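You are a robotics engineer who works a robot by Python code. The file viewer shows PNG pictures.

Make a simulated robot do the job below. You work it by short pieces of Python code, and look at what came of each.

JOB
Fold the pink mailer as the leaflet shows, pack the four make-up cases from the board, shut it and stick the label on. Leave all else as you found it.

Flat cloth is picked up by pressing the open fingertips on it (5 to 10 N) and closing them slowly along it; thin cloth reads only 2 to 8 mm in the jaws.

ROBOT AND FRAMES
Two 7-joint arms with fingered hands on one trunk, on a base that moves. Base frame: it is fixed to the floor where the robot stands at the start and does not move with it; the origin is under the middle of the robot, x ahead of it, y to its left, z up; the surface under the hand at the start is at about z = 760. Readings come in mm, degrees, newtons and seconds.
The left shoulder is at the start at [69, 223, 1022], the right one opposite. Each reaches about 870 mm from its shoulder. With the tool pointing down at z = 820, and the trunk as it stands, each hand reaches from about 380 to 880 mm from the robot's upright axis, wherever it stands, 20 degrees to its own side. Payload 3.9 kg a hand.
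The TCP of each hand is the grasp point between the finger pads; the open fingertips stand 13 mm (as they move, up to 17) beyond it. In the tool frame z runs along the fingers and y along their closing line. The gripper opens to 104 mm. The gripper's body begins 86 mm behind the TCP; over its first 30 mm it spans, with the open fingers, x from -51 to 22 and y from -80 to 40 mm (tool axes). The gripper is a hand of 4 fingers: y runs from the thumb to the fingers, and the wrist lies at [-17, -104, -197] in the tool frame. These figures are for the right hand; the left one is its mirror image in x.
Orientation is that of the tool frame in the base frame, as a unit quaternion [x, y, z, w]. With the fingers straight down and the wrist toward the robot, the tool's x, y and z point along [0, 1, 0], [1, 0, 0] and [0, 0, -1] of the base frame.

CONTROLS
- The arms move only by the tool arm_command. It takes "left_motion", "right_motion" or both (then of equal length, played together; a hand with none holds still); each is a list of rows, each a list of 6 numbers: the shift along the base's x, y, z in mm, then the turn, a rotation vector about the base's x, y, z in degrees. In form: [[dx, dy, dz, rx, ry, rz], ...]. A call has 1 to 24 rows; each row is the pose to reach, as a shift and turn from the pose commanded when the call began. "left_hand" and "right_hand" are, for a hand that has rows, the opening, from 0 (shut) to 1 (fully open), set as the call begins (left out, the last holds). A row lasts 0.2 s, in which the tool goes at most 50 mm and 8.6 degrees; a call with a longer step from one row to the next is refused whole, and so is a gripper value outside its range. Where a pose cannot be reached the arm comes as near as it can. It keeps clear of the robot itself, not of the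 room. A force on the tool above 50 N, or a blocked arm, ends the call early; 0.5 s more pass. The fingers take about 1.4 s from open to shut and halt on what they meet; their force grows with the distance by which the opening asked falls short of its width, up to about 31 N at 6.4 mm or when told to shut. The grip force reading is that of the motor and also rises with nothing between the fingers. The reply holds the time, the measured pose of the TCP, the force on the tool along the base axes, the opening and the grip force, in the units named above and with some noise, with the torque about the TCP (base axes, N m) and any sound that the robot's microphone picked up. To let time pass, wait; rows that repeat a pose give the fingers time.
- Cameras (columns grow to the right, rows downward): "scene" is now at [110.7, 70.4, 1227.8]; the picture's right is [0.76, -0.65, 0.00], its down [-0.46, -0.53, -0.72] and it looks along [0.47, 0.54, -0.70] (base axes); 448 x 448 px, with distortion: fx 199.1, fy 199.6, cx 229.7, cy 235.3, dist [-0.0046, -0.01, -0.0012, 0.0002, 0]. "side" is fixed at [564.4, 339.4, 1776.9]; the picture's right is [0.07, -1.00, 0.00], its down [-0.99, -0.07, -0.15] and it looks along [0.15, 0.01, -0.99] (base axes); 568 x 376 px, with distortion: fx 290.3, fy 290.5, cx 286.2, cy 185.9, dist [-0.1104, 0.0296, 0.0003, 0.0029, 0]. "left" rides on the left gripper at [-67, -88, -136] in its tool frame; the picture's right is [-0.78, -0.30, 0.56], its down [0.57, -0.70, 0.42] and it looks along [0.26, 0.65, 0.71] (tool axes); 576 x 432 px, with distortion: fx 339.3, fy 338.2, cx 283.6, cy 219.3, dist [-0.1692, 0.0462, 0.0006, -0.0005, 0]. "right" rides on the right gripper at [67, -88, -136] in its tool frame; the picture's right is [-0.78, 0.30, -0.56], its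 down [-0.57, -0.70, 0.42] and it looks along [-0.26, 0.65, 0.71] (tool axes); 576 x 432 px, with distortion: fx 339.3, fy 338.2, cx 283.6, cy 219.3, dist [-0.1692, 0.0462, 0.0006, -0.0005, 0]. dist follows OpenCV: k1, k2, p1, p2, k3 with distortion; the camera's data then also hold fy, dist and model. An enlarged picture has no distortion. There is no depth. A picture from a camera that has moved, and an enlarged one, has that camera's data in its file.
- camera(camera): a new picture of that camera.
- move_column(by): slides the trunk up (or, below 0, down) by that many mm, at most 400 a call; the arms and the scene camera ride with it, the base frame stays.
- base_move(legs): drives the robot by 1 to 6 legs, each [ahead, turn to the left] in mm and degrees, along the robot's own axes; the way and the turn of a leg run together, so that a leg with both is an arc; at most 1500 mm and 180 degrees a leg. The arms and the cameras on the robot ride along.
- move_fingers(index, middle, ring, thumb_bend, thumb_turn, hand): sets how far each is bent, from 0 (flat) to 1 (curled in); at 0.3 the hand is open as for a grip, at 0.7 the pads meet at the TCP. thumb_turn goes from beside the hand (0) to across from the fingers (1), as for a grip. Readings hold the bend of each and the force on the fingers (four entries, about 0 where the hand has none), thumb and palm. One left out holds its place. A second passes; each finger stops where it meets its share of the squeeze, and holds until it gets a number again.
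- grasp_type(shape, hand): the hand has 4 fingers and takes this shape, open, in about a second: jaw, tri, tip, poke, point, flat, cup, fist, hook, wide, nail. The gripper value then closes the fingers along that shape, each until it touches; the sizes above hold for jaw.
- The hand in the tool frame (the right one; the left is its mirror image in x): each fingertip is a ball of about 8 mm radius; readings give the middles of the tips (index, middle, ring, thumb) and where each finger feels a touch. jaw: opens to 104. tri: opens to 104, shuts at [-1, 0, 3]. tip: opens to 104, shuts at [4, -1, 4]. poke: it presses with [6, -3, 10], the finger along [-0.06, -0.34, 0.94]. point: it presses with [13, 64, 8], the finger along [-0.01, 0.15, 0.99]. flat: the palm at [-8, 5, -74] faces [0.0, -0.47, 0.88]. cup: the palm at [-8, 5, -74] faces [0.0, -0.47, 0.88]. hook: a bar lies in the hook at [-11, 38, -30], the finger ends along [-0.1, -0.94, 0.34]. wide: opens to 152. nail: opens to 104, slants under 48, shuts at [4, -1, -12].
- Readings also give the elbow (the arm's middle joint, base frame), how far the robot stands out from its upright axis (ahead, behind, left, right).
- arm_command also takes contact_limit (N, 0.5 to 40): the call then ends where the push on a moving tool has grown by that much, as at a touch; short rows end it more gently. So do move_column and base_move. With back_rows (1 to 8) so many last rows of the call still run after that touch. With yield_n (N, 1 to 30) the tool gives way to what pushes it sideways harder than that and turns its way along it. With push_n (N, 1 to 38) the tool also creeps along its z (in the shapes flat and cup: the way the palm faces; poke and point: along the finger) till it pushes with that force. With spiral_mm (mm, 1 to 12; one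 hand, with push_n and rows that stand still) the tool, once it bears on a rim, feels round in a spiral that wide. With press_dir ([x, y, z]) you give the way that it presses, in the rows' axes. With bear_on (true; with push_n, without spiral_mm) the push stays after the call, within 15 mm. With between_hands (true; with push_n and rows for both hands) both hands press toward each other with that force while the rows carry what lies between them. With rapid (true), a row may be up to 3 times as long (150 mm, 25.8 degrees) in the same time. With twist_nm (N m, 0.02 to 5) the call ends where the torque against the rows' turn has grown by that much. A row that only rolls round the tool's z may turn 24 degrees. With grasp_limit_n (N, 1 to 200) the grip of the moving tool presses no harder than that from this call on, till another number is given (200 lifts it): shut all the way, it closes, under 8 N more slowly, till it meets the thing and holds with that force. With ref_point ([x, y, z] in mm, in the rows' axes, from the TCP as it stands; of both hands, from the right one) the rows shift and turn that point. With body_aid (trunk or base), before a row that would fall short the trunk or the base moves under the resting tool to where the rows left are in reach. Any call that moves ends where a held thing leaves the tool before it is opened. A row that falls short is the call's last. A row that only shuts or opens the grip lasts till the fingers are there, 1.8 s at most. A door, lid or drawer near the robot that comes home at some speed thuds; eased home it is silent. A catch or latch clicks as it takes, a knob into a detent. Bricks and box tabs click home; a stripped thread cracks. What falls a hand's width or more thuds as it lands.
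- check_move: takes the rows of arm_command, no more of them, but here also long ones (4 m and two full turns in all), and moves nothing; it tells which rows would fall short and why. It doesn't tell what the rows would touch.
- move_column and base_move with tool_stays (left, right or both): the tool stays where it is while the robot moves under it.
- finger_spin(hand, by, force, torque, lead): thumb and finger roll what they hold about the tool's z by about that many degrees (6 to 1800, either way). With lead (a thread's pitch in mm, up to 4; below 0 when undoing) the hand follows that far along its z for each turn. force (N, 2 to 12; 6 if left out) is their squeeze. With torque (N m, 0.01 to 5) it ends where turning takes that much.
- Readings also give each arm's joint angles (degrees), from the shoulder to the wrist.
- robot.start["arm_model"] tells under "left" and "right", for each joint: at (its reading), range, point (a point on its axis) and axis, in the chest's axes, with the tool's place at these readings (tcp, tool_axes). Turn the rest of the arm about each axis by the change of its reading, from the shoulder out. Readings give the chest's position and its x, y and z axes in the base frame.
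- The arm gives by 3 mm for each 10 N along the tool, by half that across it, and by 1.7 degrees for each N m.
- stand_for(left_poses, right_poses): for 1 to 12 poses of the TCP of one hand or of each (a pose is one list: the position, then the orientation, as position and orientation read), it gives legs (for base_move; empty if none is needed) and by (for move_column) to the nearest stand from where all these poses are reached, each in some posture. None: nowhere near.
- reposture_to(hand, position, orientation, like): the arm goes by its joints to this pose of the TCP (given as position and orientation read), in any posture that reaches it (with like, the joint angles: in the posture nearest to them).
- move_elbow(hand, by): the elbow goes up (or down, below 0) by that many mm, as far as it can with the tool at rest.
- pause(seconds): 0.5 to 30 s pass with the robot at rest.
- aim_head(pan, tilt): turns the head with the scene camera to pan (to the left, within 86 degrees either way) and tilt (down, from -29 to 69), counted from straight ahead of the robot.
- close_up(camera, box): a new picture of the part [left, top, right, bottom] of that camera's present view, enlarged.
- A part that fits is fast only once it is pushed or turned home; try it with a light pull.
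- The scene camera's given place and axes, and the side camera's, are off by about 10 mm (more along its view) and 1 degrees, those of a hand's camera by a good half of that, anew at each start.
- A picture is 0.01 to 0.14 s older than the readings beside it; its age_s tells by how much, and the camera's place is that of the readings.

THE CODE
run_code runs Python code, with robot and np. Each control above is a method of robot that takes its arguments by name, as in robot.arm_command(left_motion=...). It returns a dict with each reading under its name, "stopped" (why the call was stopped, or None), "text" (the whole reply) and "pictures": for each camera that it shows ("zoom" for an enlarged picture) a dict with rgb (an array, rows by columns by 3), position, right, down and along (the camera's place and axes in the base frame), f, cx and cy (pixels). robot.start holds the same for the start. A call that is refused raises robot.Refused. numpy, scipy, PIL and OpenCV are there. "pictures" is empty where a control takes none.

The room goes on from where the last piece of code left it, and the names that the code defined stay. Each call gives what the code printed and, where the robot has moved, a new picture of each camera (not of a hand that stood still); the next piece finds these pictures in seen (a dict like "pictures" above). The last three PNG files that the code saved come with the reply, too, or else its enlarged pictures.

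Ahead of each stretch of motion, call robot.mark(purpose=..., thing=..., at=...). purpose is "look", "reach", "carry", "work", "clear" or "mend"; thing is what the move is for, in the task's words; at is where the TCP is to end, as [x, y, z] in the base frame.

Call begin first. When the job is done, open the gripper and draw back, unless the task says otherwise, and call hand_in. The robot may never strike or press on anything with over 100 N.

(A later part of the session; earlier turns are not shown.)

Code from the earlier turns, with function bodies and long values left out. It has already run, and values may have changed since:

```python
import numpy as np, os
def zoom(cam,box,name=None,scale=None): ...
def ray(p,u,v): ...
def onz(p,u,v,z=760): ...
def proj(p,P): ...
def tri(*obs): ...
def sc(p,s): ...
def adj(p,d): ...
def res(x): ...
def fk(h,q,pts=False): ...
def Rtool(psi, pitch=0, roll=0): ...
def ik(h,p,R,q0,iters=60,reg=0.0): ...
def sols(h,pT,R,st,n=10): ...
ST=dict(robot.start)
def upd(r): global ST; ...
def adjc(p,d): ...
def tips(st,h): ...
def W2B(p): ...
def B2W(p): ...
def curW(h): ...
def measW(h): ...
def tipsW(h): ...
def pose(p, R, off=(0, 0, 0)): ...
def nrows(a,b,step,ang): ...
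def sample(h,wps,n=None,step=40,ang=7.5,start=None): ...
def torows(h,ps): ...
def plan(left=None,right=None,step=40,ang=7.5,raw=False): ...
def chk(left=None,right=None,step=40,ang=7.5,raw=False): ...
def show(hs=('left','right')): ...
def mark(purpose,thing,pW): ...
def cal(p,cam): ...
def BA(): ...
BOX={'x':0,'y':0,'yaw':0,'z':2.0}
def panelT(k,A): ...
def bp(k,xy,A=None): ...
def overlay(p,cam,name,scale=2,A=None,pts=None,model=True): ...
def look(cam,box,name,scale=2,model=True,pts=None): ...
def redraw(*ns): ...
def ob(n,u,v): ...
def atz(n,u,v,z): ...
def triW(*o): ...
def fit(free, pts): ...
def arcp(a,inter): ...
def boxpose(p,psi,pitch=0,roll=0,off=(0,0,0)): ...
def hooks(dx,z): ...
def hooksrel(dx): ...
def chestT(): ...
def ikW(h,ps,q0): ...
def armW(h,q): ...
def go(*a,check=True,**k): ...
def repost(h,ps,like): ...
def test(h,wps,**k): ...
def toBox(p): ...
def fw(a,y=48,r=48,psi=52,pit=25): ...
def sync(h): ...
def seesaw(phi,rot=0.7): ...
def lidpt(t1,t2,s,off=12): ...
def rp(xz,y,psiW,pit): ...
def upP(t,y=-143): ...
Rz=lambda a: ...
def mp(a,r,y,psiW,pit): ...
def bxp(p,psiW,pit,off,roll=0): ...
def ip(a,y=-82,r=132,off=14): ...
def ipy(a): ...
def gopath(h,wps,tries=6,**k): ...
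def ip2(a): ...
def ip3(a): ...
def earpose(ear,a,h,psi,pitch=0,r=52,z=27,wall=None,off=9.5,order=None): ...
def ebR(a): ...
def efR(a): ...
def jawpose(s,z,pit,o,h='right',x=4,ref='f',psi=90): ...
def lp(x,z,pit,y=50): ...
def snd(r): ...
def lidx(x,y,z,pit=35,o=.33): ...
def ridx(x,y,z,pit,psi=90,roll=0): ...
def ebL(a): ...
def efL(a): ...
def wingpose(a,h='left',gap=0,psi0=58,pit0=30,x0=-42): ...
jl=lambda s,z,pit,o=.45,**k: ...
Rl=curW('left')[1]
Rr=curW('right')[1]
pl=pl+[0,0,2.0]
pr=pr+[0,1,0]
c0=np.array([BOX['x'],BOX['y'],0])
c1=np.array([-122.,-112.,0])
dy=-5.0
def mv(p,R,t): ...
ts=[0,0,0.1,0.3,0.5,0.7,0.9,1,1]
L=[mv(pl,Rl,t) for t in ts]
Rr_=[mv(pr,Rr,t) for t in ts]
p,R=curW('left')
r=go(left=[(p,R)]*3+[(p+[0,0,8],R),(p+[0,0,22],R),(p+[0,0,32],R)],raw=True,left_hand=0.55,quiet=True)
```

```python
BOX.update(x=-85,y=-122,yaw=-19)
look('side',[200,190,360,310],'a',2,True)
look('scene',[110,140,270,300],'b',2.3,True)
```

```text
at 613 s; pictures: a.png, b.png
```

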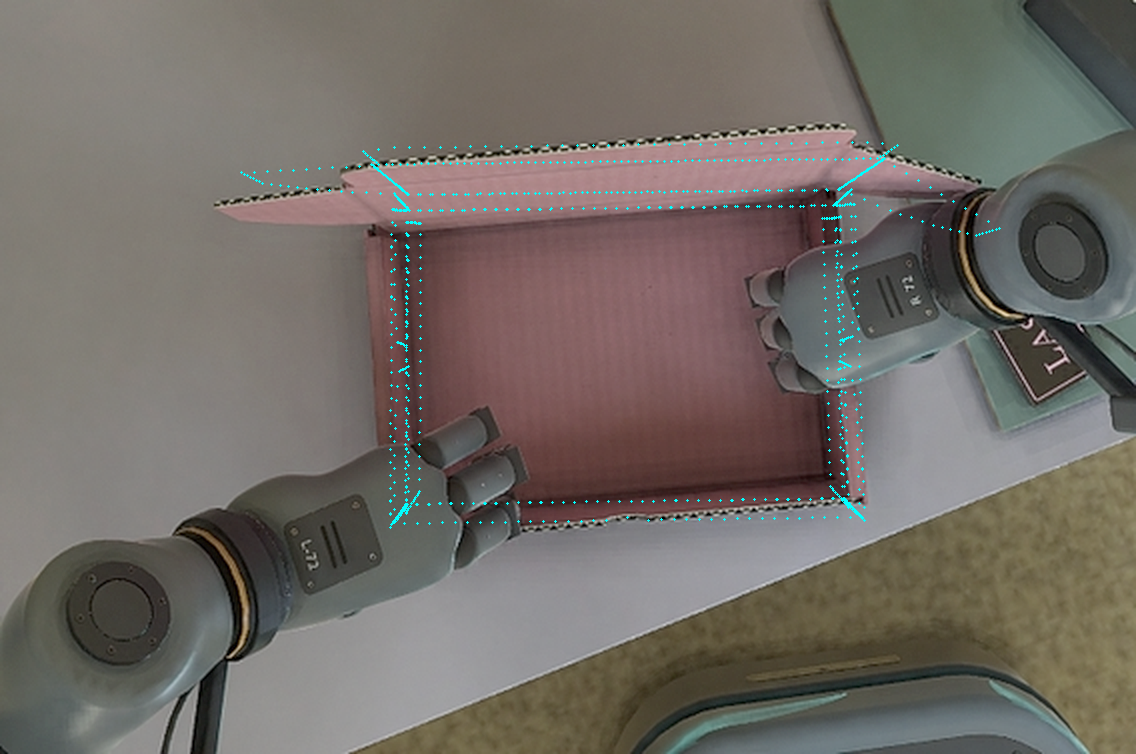

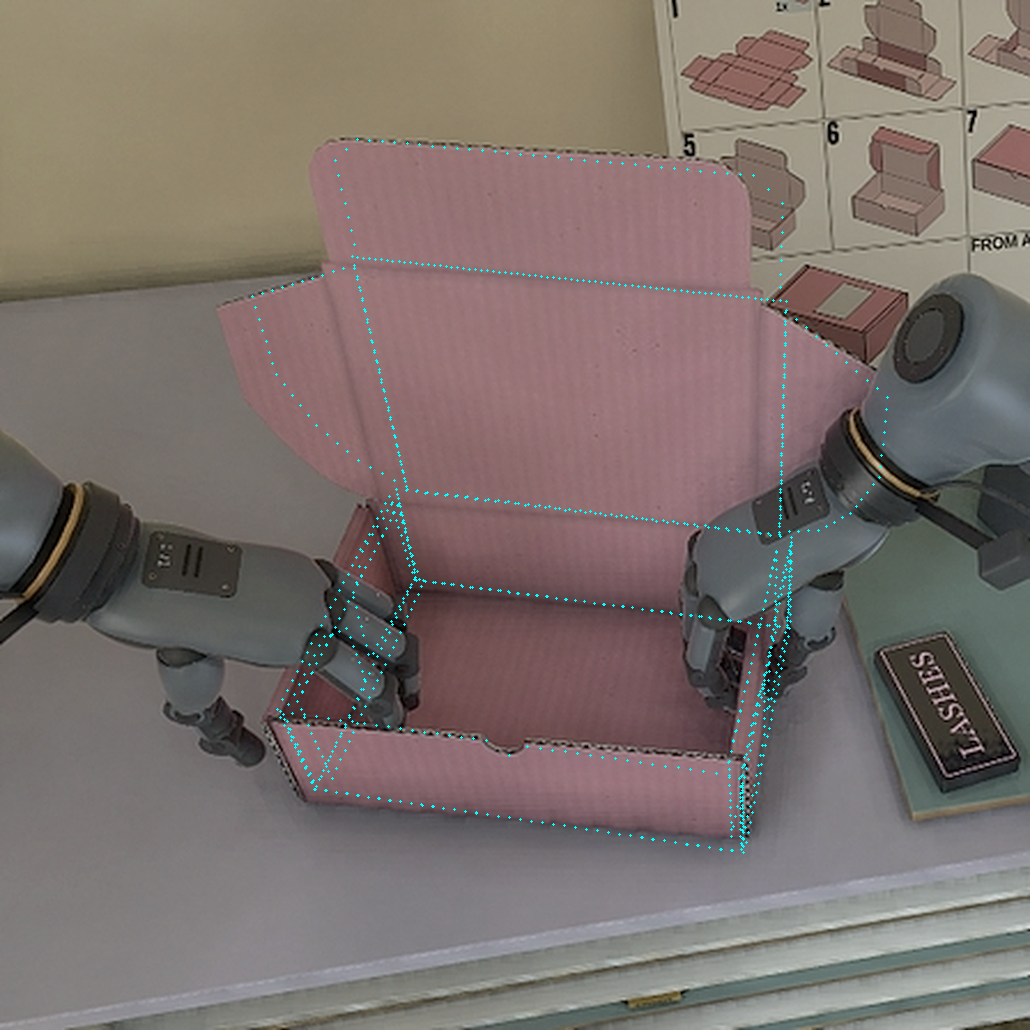

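```python
pl,Rl=curW('left'); pr,Rr=curW('right')
mark('mend','turn the mailer straight again',pl+[-58,0,0])
L=[(pl+[-d,0,0],Rl) for d in (0,0,0,0,8,20,34,46,55,58,58)]
r=go(left=L,right=[(pr,Rr)]*len(L),raw=True,right_hand=0.45,quiet=True); print(r['stopped'],snd(r)); show()
BOX.update(x=-120,y=-114,yaw=0)
look('side',[200,200,360,320],'a',2,True)
look('scene',[110,150,270,310],'b',2.3,True)
```

```text
None []
left W [-180.5    3.3   53.1] cmd [-181.7    3.    51.9] F [-0.1  0.6  0.1] w 57.8 ff [0.2, 0.1, 0.0, 0.0, 0.0, 0.0] q [  77.   89. -118.  104.  -16.   35.   70.] elb [-390.6  287.8  448.4]
   tipsW [[-190.8, -33.1, 53.6], [-169.8, -33.1, 52.0], [-146.7, -32.6, 56.7], [-180.7, 40.3, 46.3]] bend [0.48, 0.48, 0.49, 0.47, 1.0]
right W [-109.8 -239.2   29.1] cmd [-110.2 -238.9   29.9] F [ 0.3 -0.1  1.1] w 47.5 ff [0.0, 0.0, 0.1, 0.0, 0.1, 0.0] q [ 74.  29. -93.  52. -43.  56.  92.] elb [-384.9 -487.   334.1]
   tipsW [[-119.8, -207.8, 24.5], [-98.7, -207.5, 26.0], [-78.0, -208.2, 29.1], [-110.0, -271.3, 26.1]] bend [0.52, 0.51, 0.52, 0.51, 1.0]
at 617 s; pictures: scene, right, left, side, a.png, b.png
```

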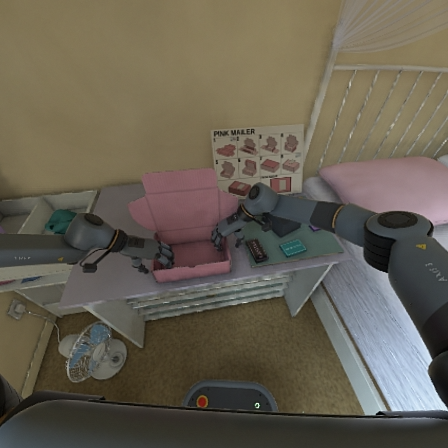

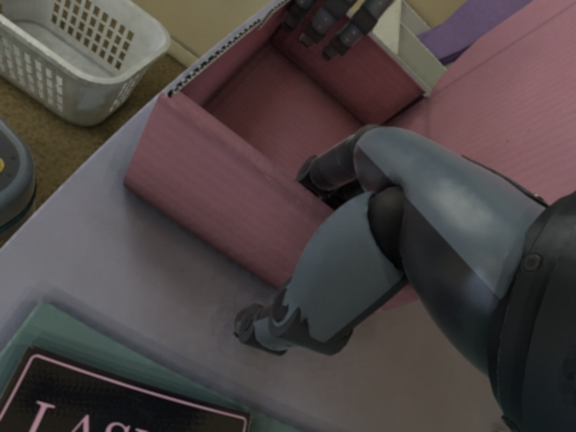

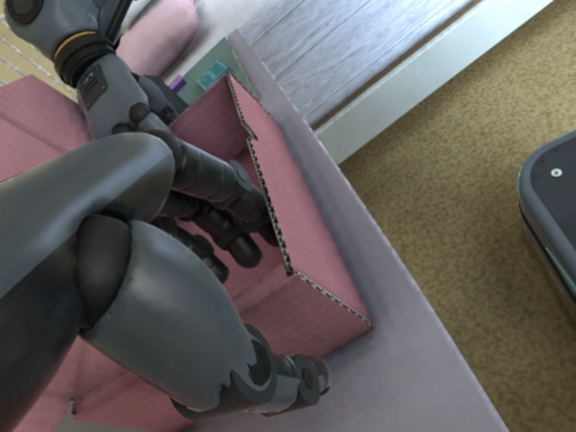

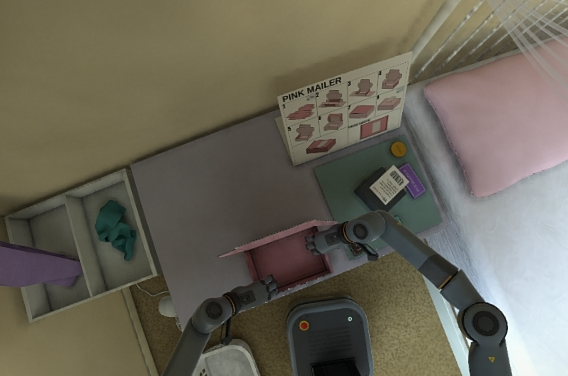

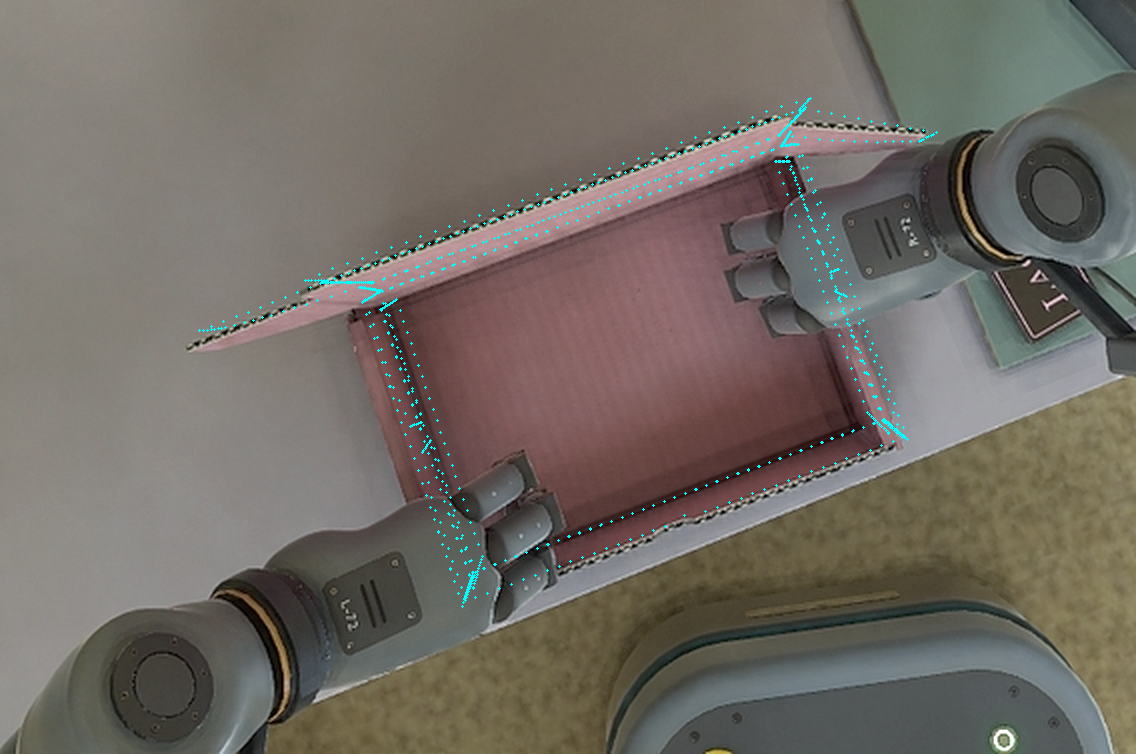

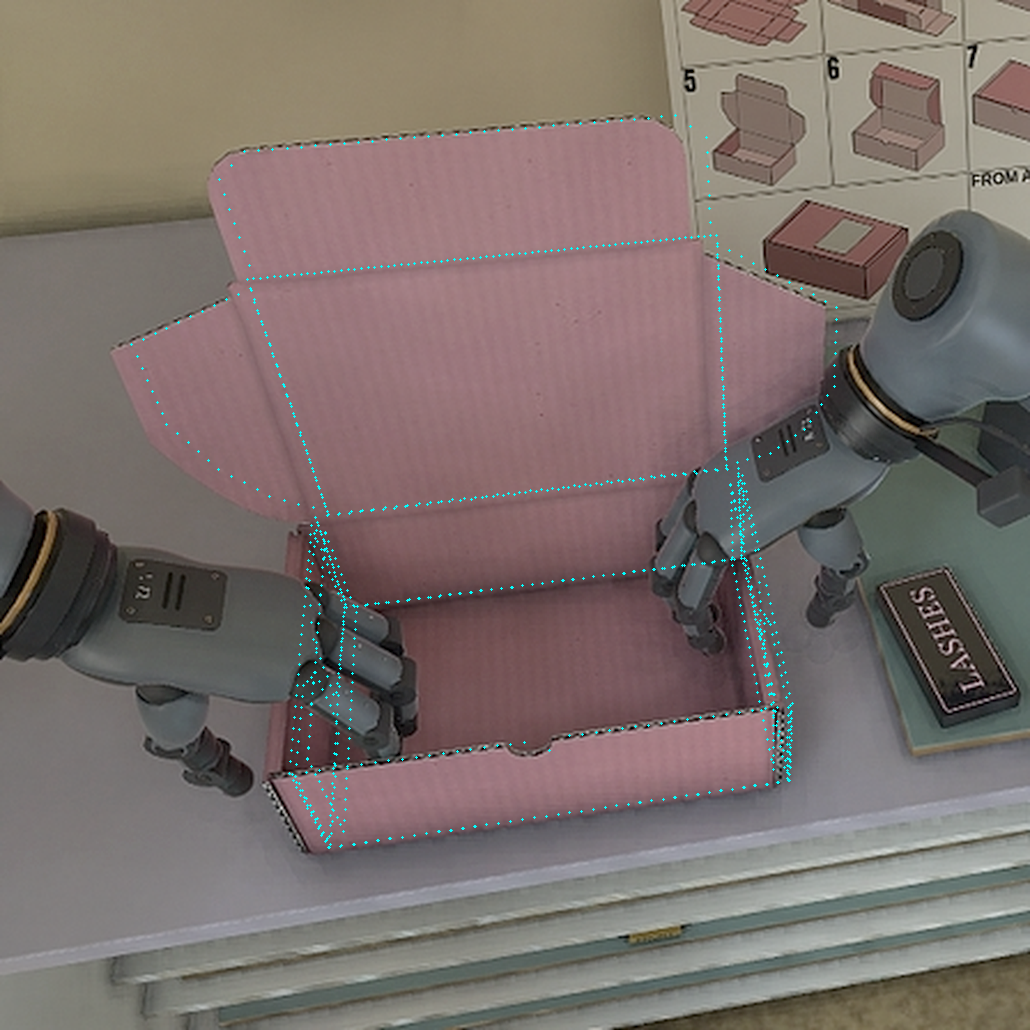

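```python
BOX.update(x=-124,y=-107.5,yaw=0.5)
look('side',[345,130,445,230],'a',2.6,False)
look('scene',[235,190,335,290],'b',2.3,False)
look('side',[295,108,400,168],'c',2.4,False)
```

```text
at 617 s; pictures: a.png, b.png, c.png
```

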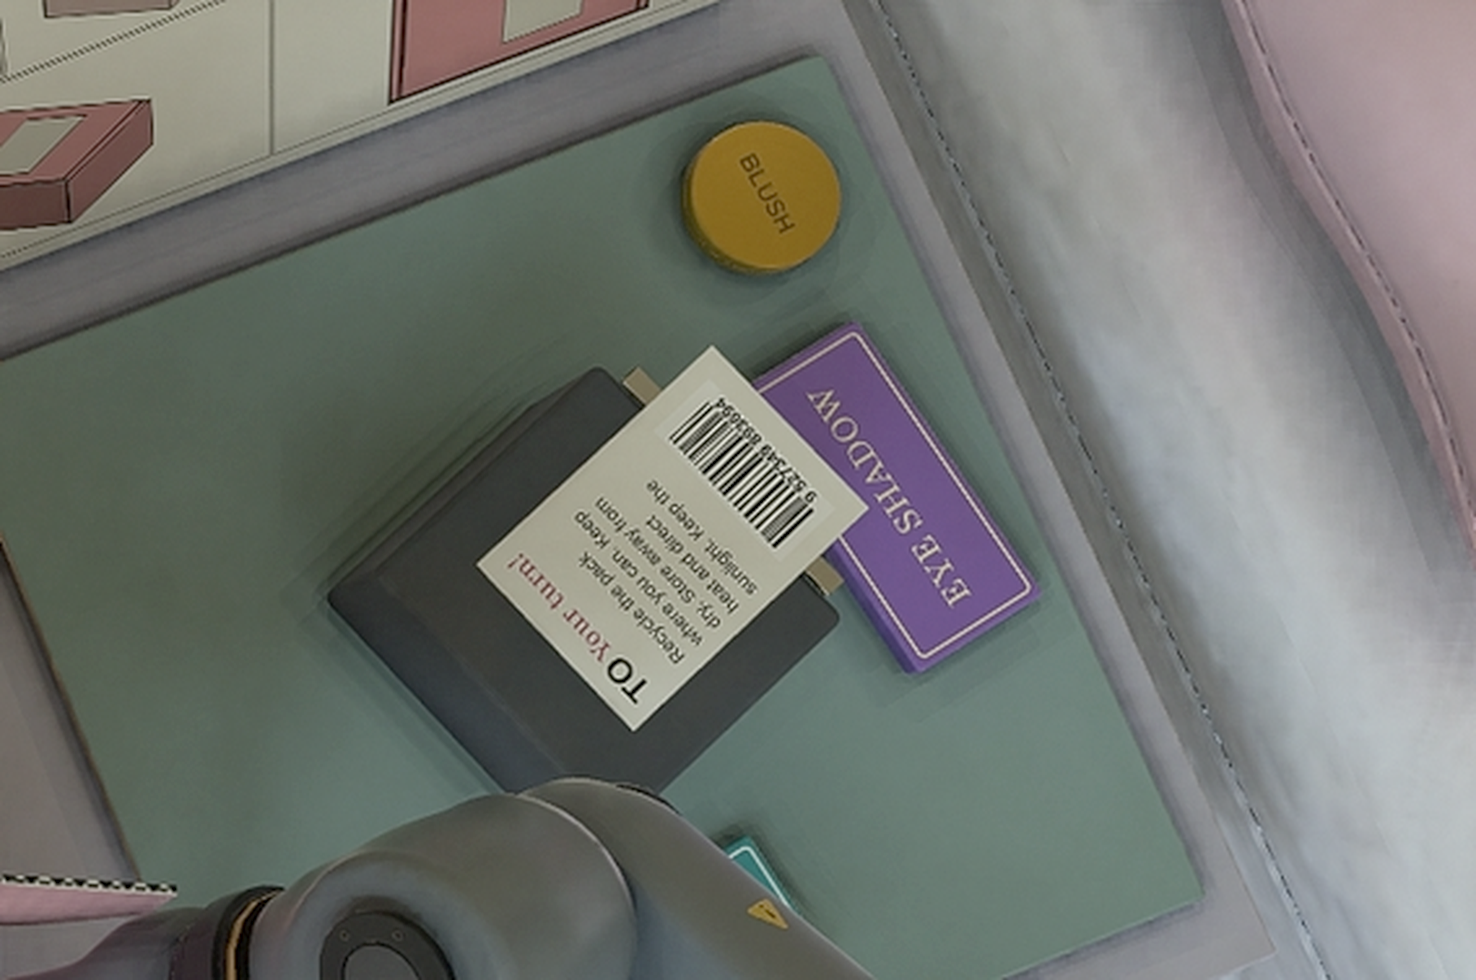

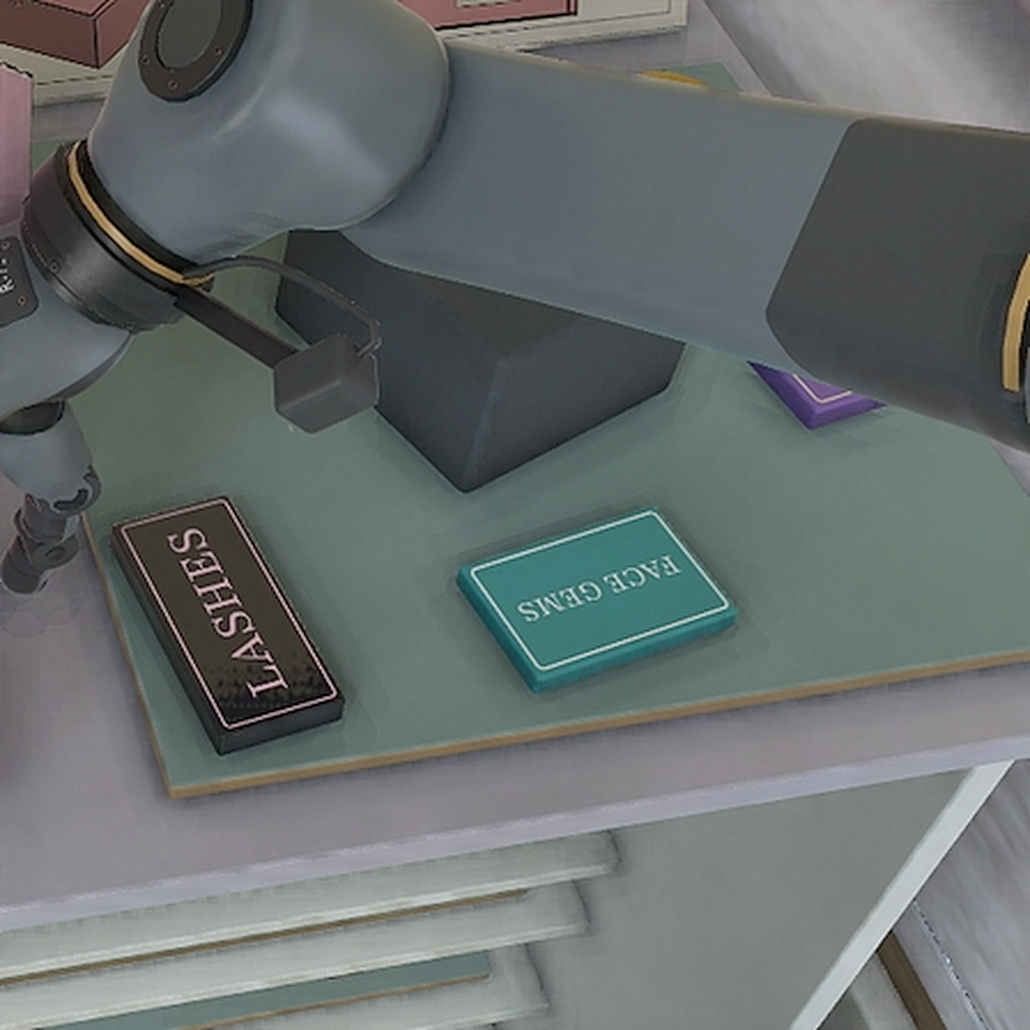

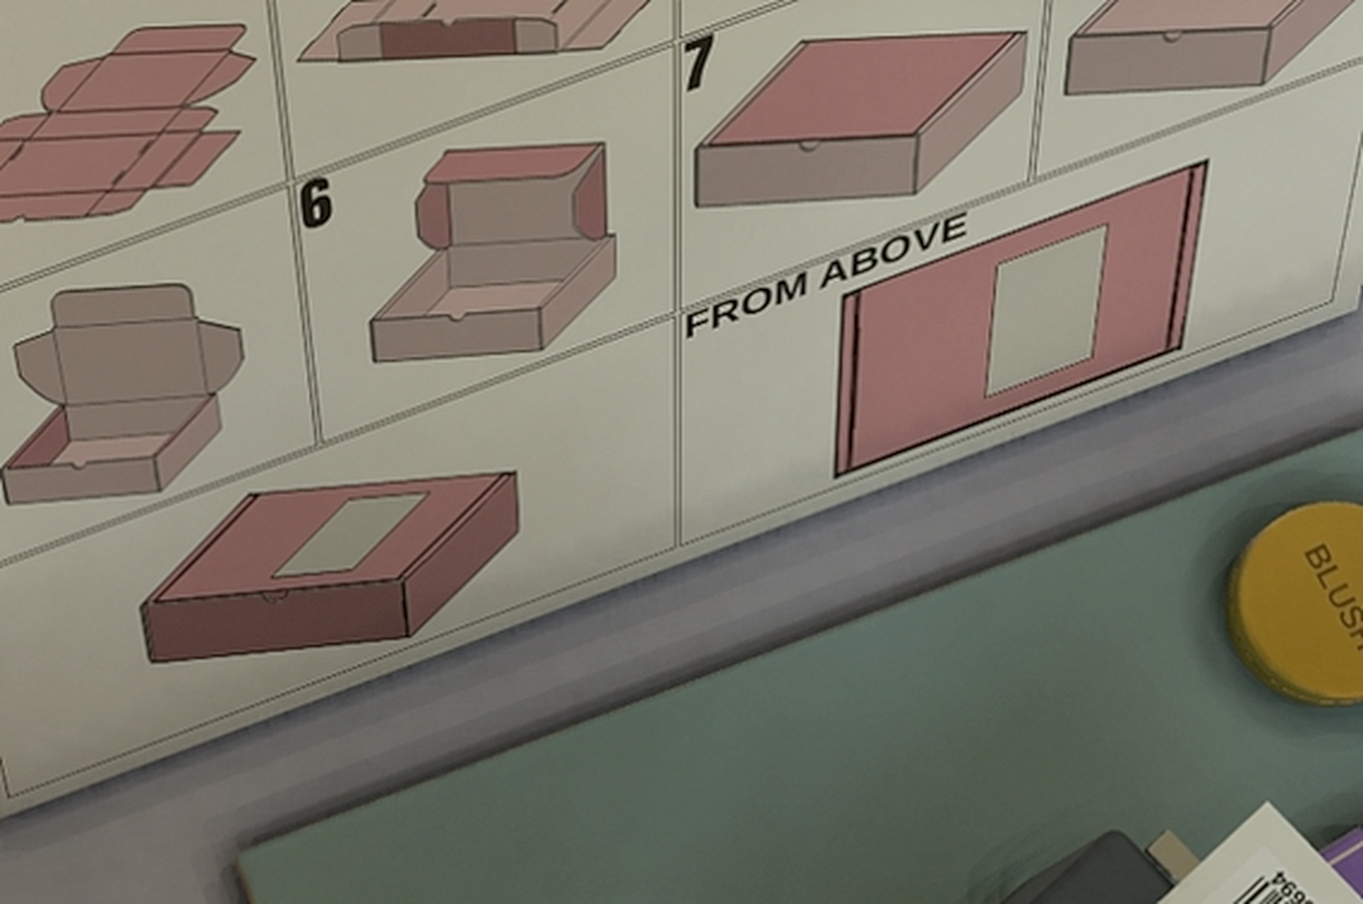

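```python
import cv2
def rect(view,pts,z):
    P=np.array([atz(view,u,v,z) for u,v in pts]); c=P.mean(0)
    e=[P[(i+1)%4]-P[i] for i in range(4)]
    print(P.round(1).tolist(),'c',c.round(1),'len',[round(np.linalg.norm(x),1) for x in e],'ang',[round(np.degrees(np.arctan2(x[1],x[0])),1) for x in e]); return P
# heights from vertical edges
def hgt(view,bot,top,z0=6):
    b=atz(view,*bot,z0); zs=np.arange(z0,120,0.25); d=[np.linalg.norm((atz(view,*top,z)-b)[:2]) for z in zs]; return b.round(1),zs[int(np.argmin(d))],round(min(d),1)
print('lash',hgt('b',(222,754),(222,734)),hgt('b',(342,719),(344,700)))
print('gems',hgt('b',(536,692),(538,677)),hgt('b',(735,625),(738,610)))
print('eye',hgt('b',(811,429),(817,411)), hgt('a',(908,676),(919,671)))
rect('b',[(222,734),(344,700),(226,494),(111,523)],22)
rect('b',[(538,677),(738,610),(656,503),(460,567)],18)
for z in (20,24):
    print([atz('a',u,v,z).round(1).tolist() for u,v in [(919,671),(1042,597),(853,321),(755,376)]])
print('blush',atz('a',765,196,26),atz('a',689,196,26),atz('a',841,196,26),atz('a',765,121,26),atz('a',765,271,26))
rect('a',[(477,562),(634,731),(868,508),(712,346)],87)
print('disp',[atz('a',u,v,87).round(1).tolist() for u,v in [(598,366),(840,617),(636,367),(843,577)]],[atz('a',u,v,6).round(1).tolist() for u,v in [(327,598)]],atz('b',465,492,6),atz('b',668,388,6),atz('b',276,308,6))
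print(triW(('a',919,671),('b',817,411)))
H=cv2.getPerspectiveTransform(np.float32([(843,295),(1209,160),(1181,348),(835,477)]),np.float32([(80,124),(80,-124),(-80,-124),(-80,124)]))
lab=cv2.perspectiveTransform(np.float32([[(998,265),(1108,225),(1092,357),(986,397)]]),H)[0];print(lab,lab.mean(0))
```

```text
lash (array([-184.3, -325.8,    6. ]), np.float64(18.0), np.float64(1.3)) (array([-177.1, -371.1,    6. ]), np.float64(17.25), np.float64(1.0))
gems (array([-177.3, -442.6,    6. ]), np.float64(14.5), np.float64(1.2)) (array([-160.9, -524.9,    6. ]), np.float64(14.0), np.float64(1.3))
eye (array([ -74.7, -595.1,    6. ]), np.float64(16.0), np.float64(0.9)) (array([ -77.8, -594.5,    6. ]), np.float64(15.5), np.float64(1.0))
[[-186.4, -323.5, 22.0], [-179.7, -368.5, 22.0], [-82.8, -352.3, 22.0], [-89.5, -306.7, 22.0]] c [-134.6 -337.8   22. ] len [np.float64(45.5), np.float64(98.3), np.float64(46.1), np.float64(98.3)] ang [np.float64(-81.6), np.float64(9.5), np.float64(98.4), np.float64(-170.2)]
[[-178.9, -439.9, 18.0], [-162.6, -521.5, 18.0], [-110.1, -512.1, 18.0], [-127.4, -429.1, 18.0]] c [-144.7 -475.6   18. ] len [np.float64(83.2), np.float64(53.4), np.float64(84.8), np.float64(52.5)] ang [np.float64(-78.7), np.float64(10.1), np.float64(101.8), np.float64(-168.2)]
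[[-76.5, -592.6, 20.0], [-66.7, -645.5, 20.0], [50.9, -620.8, 20.0], [43.9, -578.6, 20.0]]
[[-76.3, -590.7, 24.0], [-66.5, -643.5, 24.0], [50.6, -618.8, 24.0], [43.7, -576.8, 24.0]]
blush [ 104.8 -605.6   26. ] [ 114.2 -579.1   26. ] [  95.4 -632.1   26. ] [ 131.2 -616.7   26. ] [  78.6 -594.6   26. ]
[[12.5, -434.4, 87.0], [-58.5, -462.7, 87.0], [-15.0, -567.0, 87.0], [54.8, -538.5, 87.0]] c [  -1.6 -500.6   87. ] len [np.float64(76.5), np.float64(112.9), np.float64(75.4), np.float64(112.4)] ang [np.float64(-158.2), np.float64(-67.4), np.float64(22.2), np.float64(112.1)]
disp [[61.4, -498.9, 87.0], [-46.3, -543.4, 87.0], [56.8, -511.0, 87.0], [-34.0, -549.7, 87.0]] [[20.8, -403.8, 6.0]] [ -83.8 -448.7    6. ] [ -44.3 -547.9    6. ] [  25.6 -404.3    6. ]
(array([ -76.5, -592.7,   19. ]), array([0.4, 0.4]))
[[ 56.8  17.8]
 [ 56.2 -57.6]
 [-57.2 -57.6]
 [-57.7  17.8]] [ -0.5 -19.9]
at 617 s; pictures: none, as the robot has not moved
```

```python
look('scene',[160,270,300,410],'a',2,False)
look('side',[270,280,390,376],'b',2,False)
for j in robot.start['arm_model']['right']['joints'] if 'joints' in robot.start['arm_model']['right'] else [robot.start['arm_model']['right']]: print(j)
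```

```text
{'at': [96.19, 40.16, -67.64, 81.45, -111.77, 82.51, -118.03], 'range': [[-66.0, 170.0], [-23.0, 147.0], [-147.0, 147.0], [2.0, 144.0], [-164.0, 164.0], [-115.0, 115.0], [-172.0, 172.0]], 'point': [[69.8, -153.7, 0.1], [90.3, -216.5, 21.8], [169.7, -246.3, 40.0], [364.4, -287.9, 87.0], [439.1, -206.8, 111.8], [500.1, 25.0, 120.0], [533.2, 25.0, 76.1]], 'axis': [[0.0, -0.9554, 0.2954], [0.1079, -0.2937, -0.9498], [0.9153, -0.3436, 0.2102], [-0.2475, -0.0678, 0.9665], [0.4504, 0.8752, 0.1767], [-0.7049, 0.4701, -0.5312], [0.6019, 0.0003, -0.7985]], 'slides': [False, False, False, False, False, False, False], 'tcp': [604.6, 41.9, -76.5], 'tool_axes': [[-0.0001, 1.0, 0.0003], [1.0, 0.0001, 0.0002], [0.0002, 0.0003, -1.0]]}
at 617 s; pictures: a.png, b.png
```

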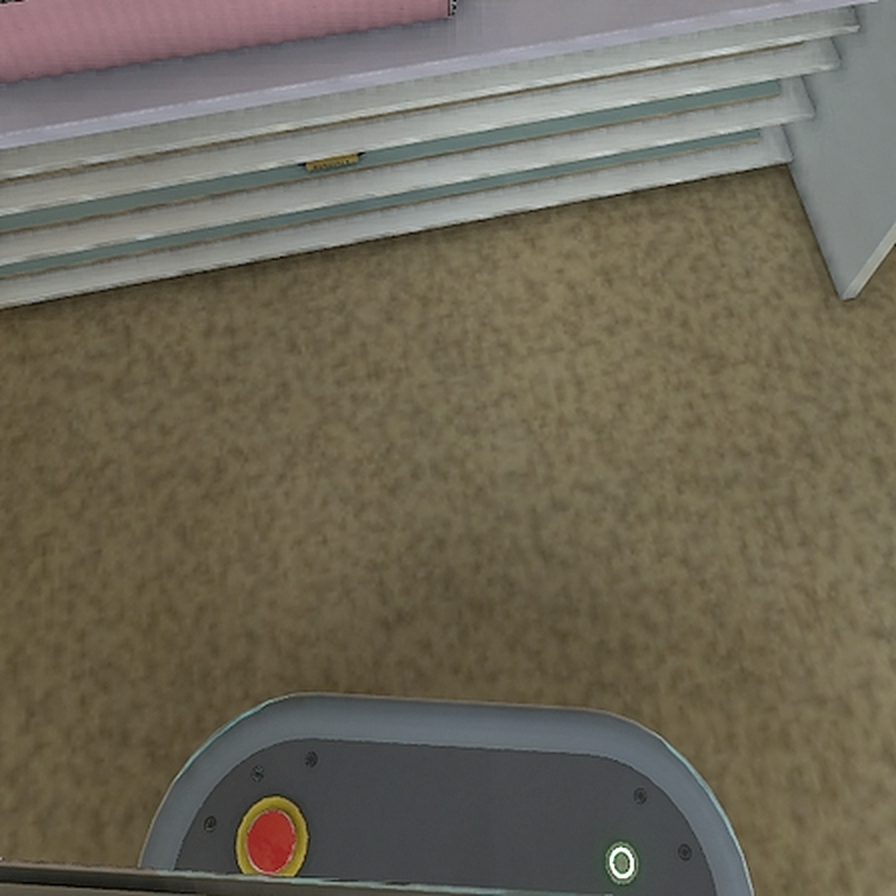

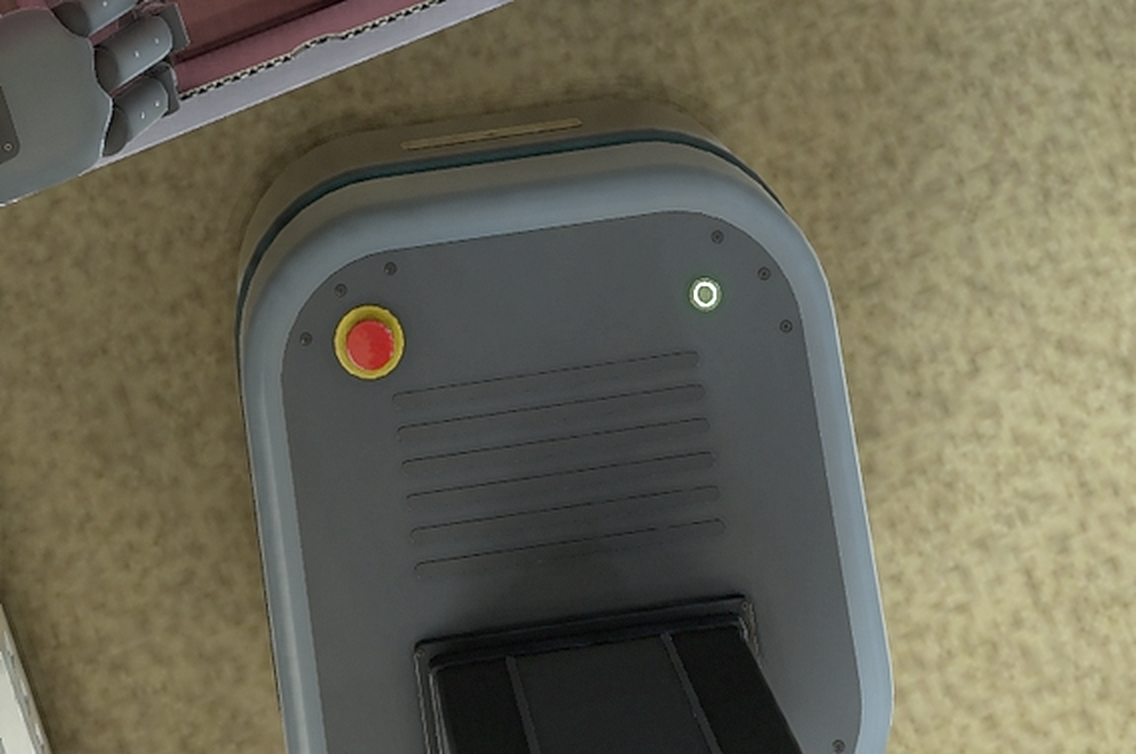

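```python
X,e=triW(('a',621,862),('b',705,294));print(X,e)
z=X[2]
print('front edge',atz('a',450,697,z-25),atz('a',300,693,z-25),atz('a',170,790,z-25),atz('a',730,830,z-25))
print('leg foot',atz('a',850,298,-760),atz('a',790,165,-760))
c,Rc=chestT();print(B2W(c))
def ikAt(h,ps,q0,st):
    # st: chest x,y (W), heading, z
    Rs=Rz(st[2]);cc=np.array([st[0],st[1],st[3]])
    return ik(h,Rs.T@(ps[0]-cc),Rs.T@ps[1],q0,100)
def elbAt(h,q,st):
    t,Rt,P,Ax=fk(h,q,True); return Rz(st[2])@P[3]+np.array([st[0],st[1],st[3]])
qR=np.array(ST['right_joint angles']);qL=np.array(ST['left_joint angles'])
T={'gemsL':((-154,-480,19),101.5),'gemsS':((-145,-467,19),11.5),'blush0':((105,-600,19),0),'blush-30':((105,-600,19),-30),'eye':((-14,-603,19),11.5),'lashL':((-133,-335,19),9.5),'lashS':((-143,-342,19),99.5),'putF':((-168,-108,17),90),'putB':((-108,-108,17),90)}
for st in [(-682,-146,-12,392),(-555,-173,-12,392),(-555,-173,-12,340),(-520,-180,-12,392),(-540,-240,-12,392)]:
    print(st)
    for k,(p,psi) in T.items():
        q,e=ikAt('right',(np.array(p,float),Rtool(psi)),qR,st);print('  ',k,round(e,1),q.round(),elbAt('right',q,st).round())
look('scene',[200,285,224,305],'c',1.5,False)
```

```text
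[-566.3 -287.5 -504.5] [1.5 1.5]
front edge [-456.6 -188.7 -529.5] [-435.8  -80.4 -529.5] [-475.9   15.  -529.5] [-563.  -367.9 -529.5]
leg foot [-168.5 -673.  -760. ] [ -15.8 -661.2 -760. ]
[-683.1 -145.8  392.2]
(-682, -146, -12, 392)
   gemsL 0.0 [ 66.  49. -91.  46. -40.  76.  61.] [-439. -577.  337.]
   gemsS 0.0 [  99.   58. -142.   90.  -48.   -2.  171.] [-447. -584.  481.]
   blush0 71.9 [  72.   25. -146.    6.   11.   34.  141.] [-391. -488.  302.]
   blush-30 72.4 [  70.   23. -146.    3.    1.   31.  171.] [-392. -482.  295.]
   eye 0.1 [ 66.  45. -97.  30. -34.  34. 129.] [-429. -564.  329.]
   lashL 20.9 [ 105.   40. -146.   93.  -28.   -9.  171.] [-391. -508.  491.]
   lashS 0.0 [ 69.  42. -92.  57. -43.  64.  77.] [-413. -547.  338.]
   putF 0.0 [ 77.  21. -97.  63. -48.  42. 109.] [-367. -450.  338.]
   putB 0.1 [ 76.  10. -95.  39. -42.  52.  98.] [-363. -395.  319.]
(-555, -173, -12, 392)
   gemsL 0.1 [ 60.  73. -91.  88. -46.  60.  70.] [-404. -674.  378.]
   gemsS 0.0 [  96.   77. -145.  123.  -15.  -24.  120.] [-402. -665.  479.]
   blush0 0.1 [  76.   51. -112.   48.  -44.   21.  159.] [-304. -605.  375.]
   blush-30 38.4 [  90.   45. -146.   59.   -7.    4.  171.] [-279. -579.  422.]
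   eye 0.1 [  71.   74. -107.   79.  -49.   15.  147.] [-396. -672.  408.]
   lashL 0.0 [ 102.   50. -142.  127.    2.  -43.  130.] [-293. -581.  485.]
   lashS 0.0 [ 67.  60. -95.  93. -52.  48.  89.] [-346. -640.  365.]
   putF 0.1 [  84.   28. -107.   91.  -61.   24.  133.] [-239. -499.  381.]
   putB 0.0 [  80.   24. -102.   78.  -55.   32.  121.] [-238. -488.  357.]
(-555, -173, -12, 340)
   gemsL 0.1 [ 65.  77. -90.  92. -46.  64.  74.] [-416. -680.  352.]
   gemsS 0.0 [ 101.   87. -143.  133.    5.  -26.   97.] [-446. -675.  441.]
   blush0 0.3 [  82.   55. -114.   54.  -48.   24.  165.] [-311. -615.  361.]
   blush-30 45.4 [  96.   50. -146.   63.  -10.    8.  171.] [-291. -588.  404.]
   eye 0.0 [  78.   79. -108.   83.  -55.   20.  154.] [-409. -675.  386.]
   lashL 0.0 [ 111.   55. -143.  134.    8.  -40.  126.] [-315. -584.  477.]
   lashS 0.0 [ 71.  64. -93.  98. -51.  51.  93.] [-353. -648.  342.]
   putF 0.3 [  90.   32. -104.   96.  -60.   27.  137.] [-240. -508.  363.]
   putB 0.0 [  85.   28. -100.   83.  -54.   34.  126.] [-237. -497.  339.]
(-520, -180, -12, 392)
   gemsL 0.2 [ 59.  78. -92.  96. -48.  57.  71.] [-393. -690.  388.]
   gemsS 0.1 [  93.   83. -145.  129.  -16.  -28.  114.] [-394. -683.  471.]
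   blush0 0.3 [  80.   57. -119.   61.  -48.   15.  167.] [-286. -631.  406.]
   blush-30 41.4 [  92.   51. -146.   70.  -10.   -2.  171.] [-261. -603.  442.]
   eye 0.1 [  73.   79. -111.   87.  -54.   11.  151.] [-382. -687.  424.]
   lashL 0.0 [  99.   53. -141.  133.   -0.  -49.  129.] [-265. -600.  473.]
   lashS 0.1 [ 66.  64. -96. 101. -55.  44.  92.] [-325. -658.  372.]
   putF 0.0 [  88.   27. -110.   97.  -65.   18.  141.] [-199. -497.  399.]
   putB 0.0 [  82.   26. -104.   85.  -58.   27.  128.] [-202. -497.  369.]
(-540, -240, -12, 392)
   gemsL 0.0 [ 63.  70. -93.  96. -50.  53.  79.] [-377. -736.  377.]
   gemsS 0.0 [  95.   69. -142.  130.   -8.  -37.  119.] [-350. -715.  469.]
   blush0 0.1 [  90.   47. -135.   63.  -36.    9.  171.] [-267. -648.  431.]
   blush-30 51.2 [  94.   45. -146.   73.   -4.   -7.  171.] [-263. -641.  442.]
   eye 0.0 [  90.   69. -129.   88.  -60.    5.  171.] [-347. -716.  455.]
   lashL 0.0 [ 107.   35. -141.  128.    9.  -49.  140.] [-238. -575.  496.]
   lashS 0.0 [ 70.  53. -98.  96. -55.  42.  99.] [-302. -684.  364.]
   putF 0.0 [  89.   16. -108.   85.  -61.   21.  141.] [-209. -503.  386.]
   putB 0.0 [  83.   14. -103.   72.  -55.   30.  128.] [-212. -499.  358.]
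at 617 s; pictures: c.png
```

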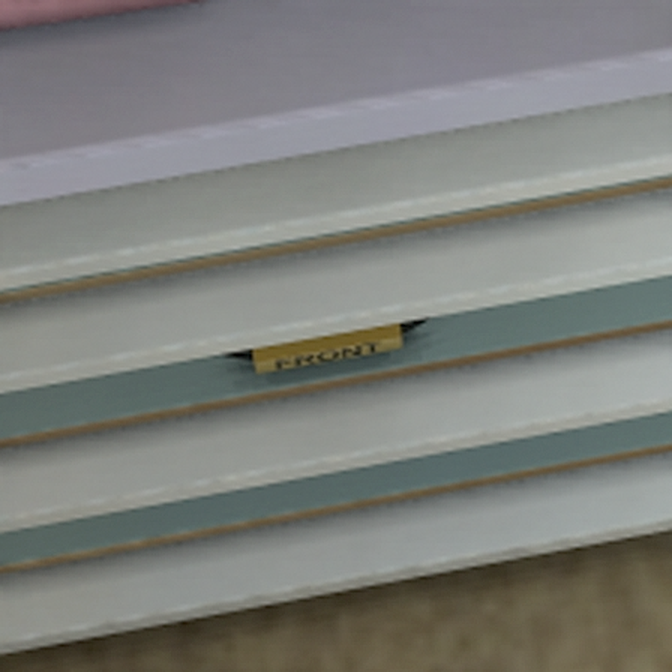

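```python
pl,Rl=curW('left'); pr,Rr=curW('right')
dv=130*np.array([np.cos(np.radians(-12)),np.sin(np.radians(-12)),0])
gem=np.array([-143.,-478.,0]); Rg=Rtool(101.5)
gp=gem+Rg@np.array([8.,0,0])
mark('reach','FACE GEMS case',gp+[0,0,19])
Lw=[(pl+[6,0,25],Rl),(pl+[6,0,58],Rl),(np.array([-180,50,118.]),Rl),(np.array([-150,100,115.])-dv,Rl)]
Rw=[(pr+[-5,0,40],Rr),(pr+[-10,0,82],Rr),(np.array([-150,-290,120.]),Rr),(gp+[0,0,105]-dv,Rg)]
r=go(left=Lw[:2],right=Rw[:2],step=30,right_hand=1.0,quiet=True); print(r['stopped'])
r=go(left=Lw[2:],right=Rw[2:],quiet=True); print(r['stopped']); show()
r=upd(robot.base_move(legs=[[130,0]])); print(r['stopped'],r['robot x, y, heading']); sync('left');sync('right'); show()
```

```text
None
None
left W [-278.4  126.   115. ] cmd [-277.2  127.   115. ] F [-0.3  0.2  0. ] w 57.8 ff [0.0, 0.0, 0.0, 0.1, 0.1, 0.0] q [  80.  122. -122.  116.  -30.   52.   67.] elb [-541.4  329.3  489.7]
   tipsW [[-288.7, 89.6, 115.5], [-267.7, 89.6, 113.9], [-244.6, 90.1, 118.6], [-278.6, 162.9, 108.2]] bend [0.48, 0.48, 0.49, 0.47, 1.0]
right W [-277.2 -452.3  104.5] cmd [-278.  -452.6  105. ] F [-0.2 -0.   0.6] w 103.9 ff [0.0, 0.0, 0.1, 0.0, 0.0, 0.1] q [ 68.  79. -90.  93. -45.  67.  76.] elb [-545.2 -652.7  420.8]
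   tipsW [[-301.0, -396.8, 101.5], [-278.1, -390.9, 100.3], [-254.2, -386.1, 103.1], [-265.2, -511.1, 103.4]] bend [0.3, 0.3, 0.3, 0.34, 0.97]
None [80.4, 86.7, 10.9]
left W [-151.1   98.1  115.9] cmd [-151.1   98.1  115.9] F [ 0.1 -0.7  0.4] w 57.8 ff [0.1, 0.0, 0.0, 0.0, 0.1, 0.1] q [  80.  122. -122.  116.  -30.   52.   67.] elb [-414.7  301.7  487. ]
   tipsW [[-161.4, 61.8, 116.4], [-140.4, 61.8, 114.8], [-117.3, 62.3, 119.6], [-151.2, 135.1, 109.1]] bend [0.48, 0.48, 0.49, 0.47, 1.0]
right W [-148.6 -481.4  103.6] cmd [-148.6 -481.4  103.6] F [ 0.1 -0.6 -0.4] w 103.9 ff [0.0, 0.0, 0.0, 0.0, 0.2, 0.0] q [ 68.  78. -90.  93. -45.  67.  76.] elb [-420.8 -680.7  417.5]
   tipsW [[-172.4, -425.9, 100.7], [-149.5, -420.0, 99.5], [-125.5, -415.2, 102.3], [-136.6, -540.2, 102.3]] bend [0.3, 0.3, 0.3, 0.34, 0.97]
at 622 s; pictures: scene, right, left, side
```

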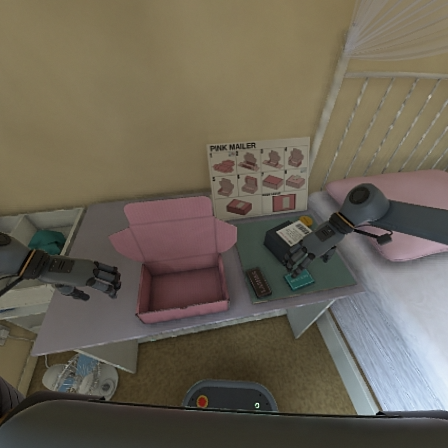

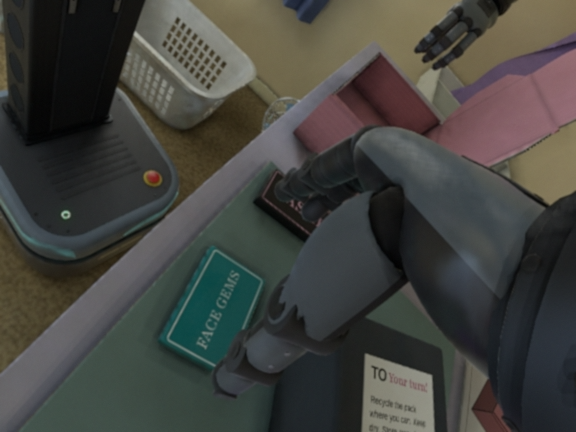

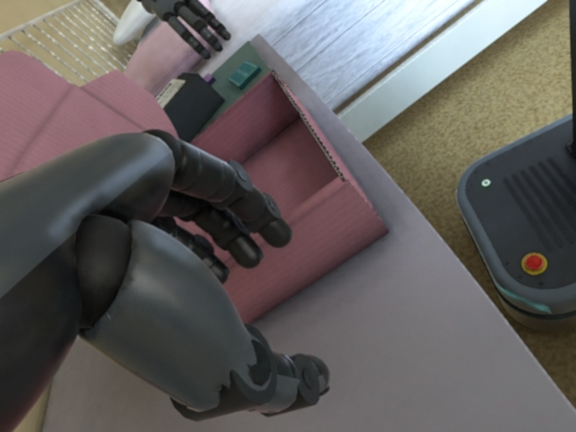

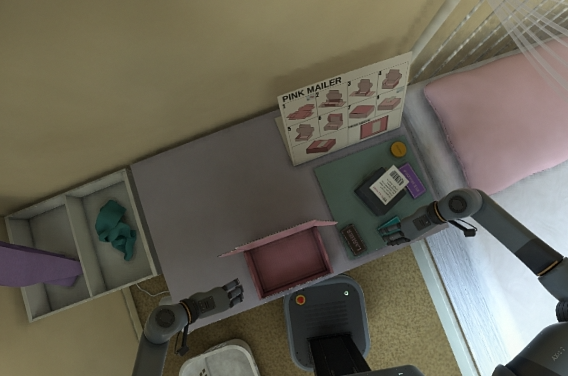

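```python
look('right',[130,225,310,385],'a',2,False)
look('scene',[120,215,250,335],'b',2.4,True)
look('side',[225,205,345,310],'c',2.4,True)
```

```text
at 622 s; pictures: a.png, b.png, c.png
```

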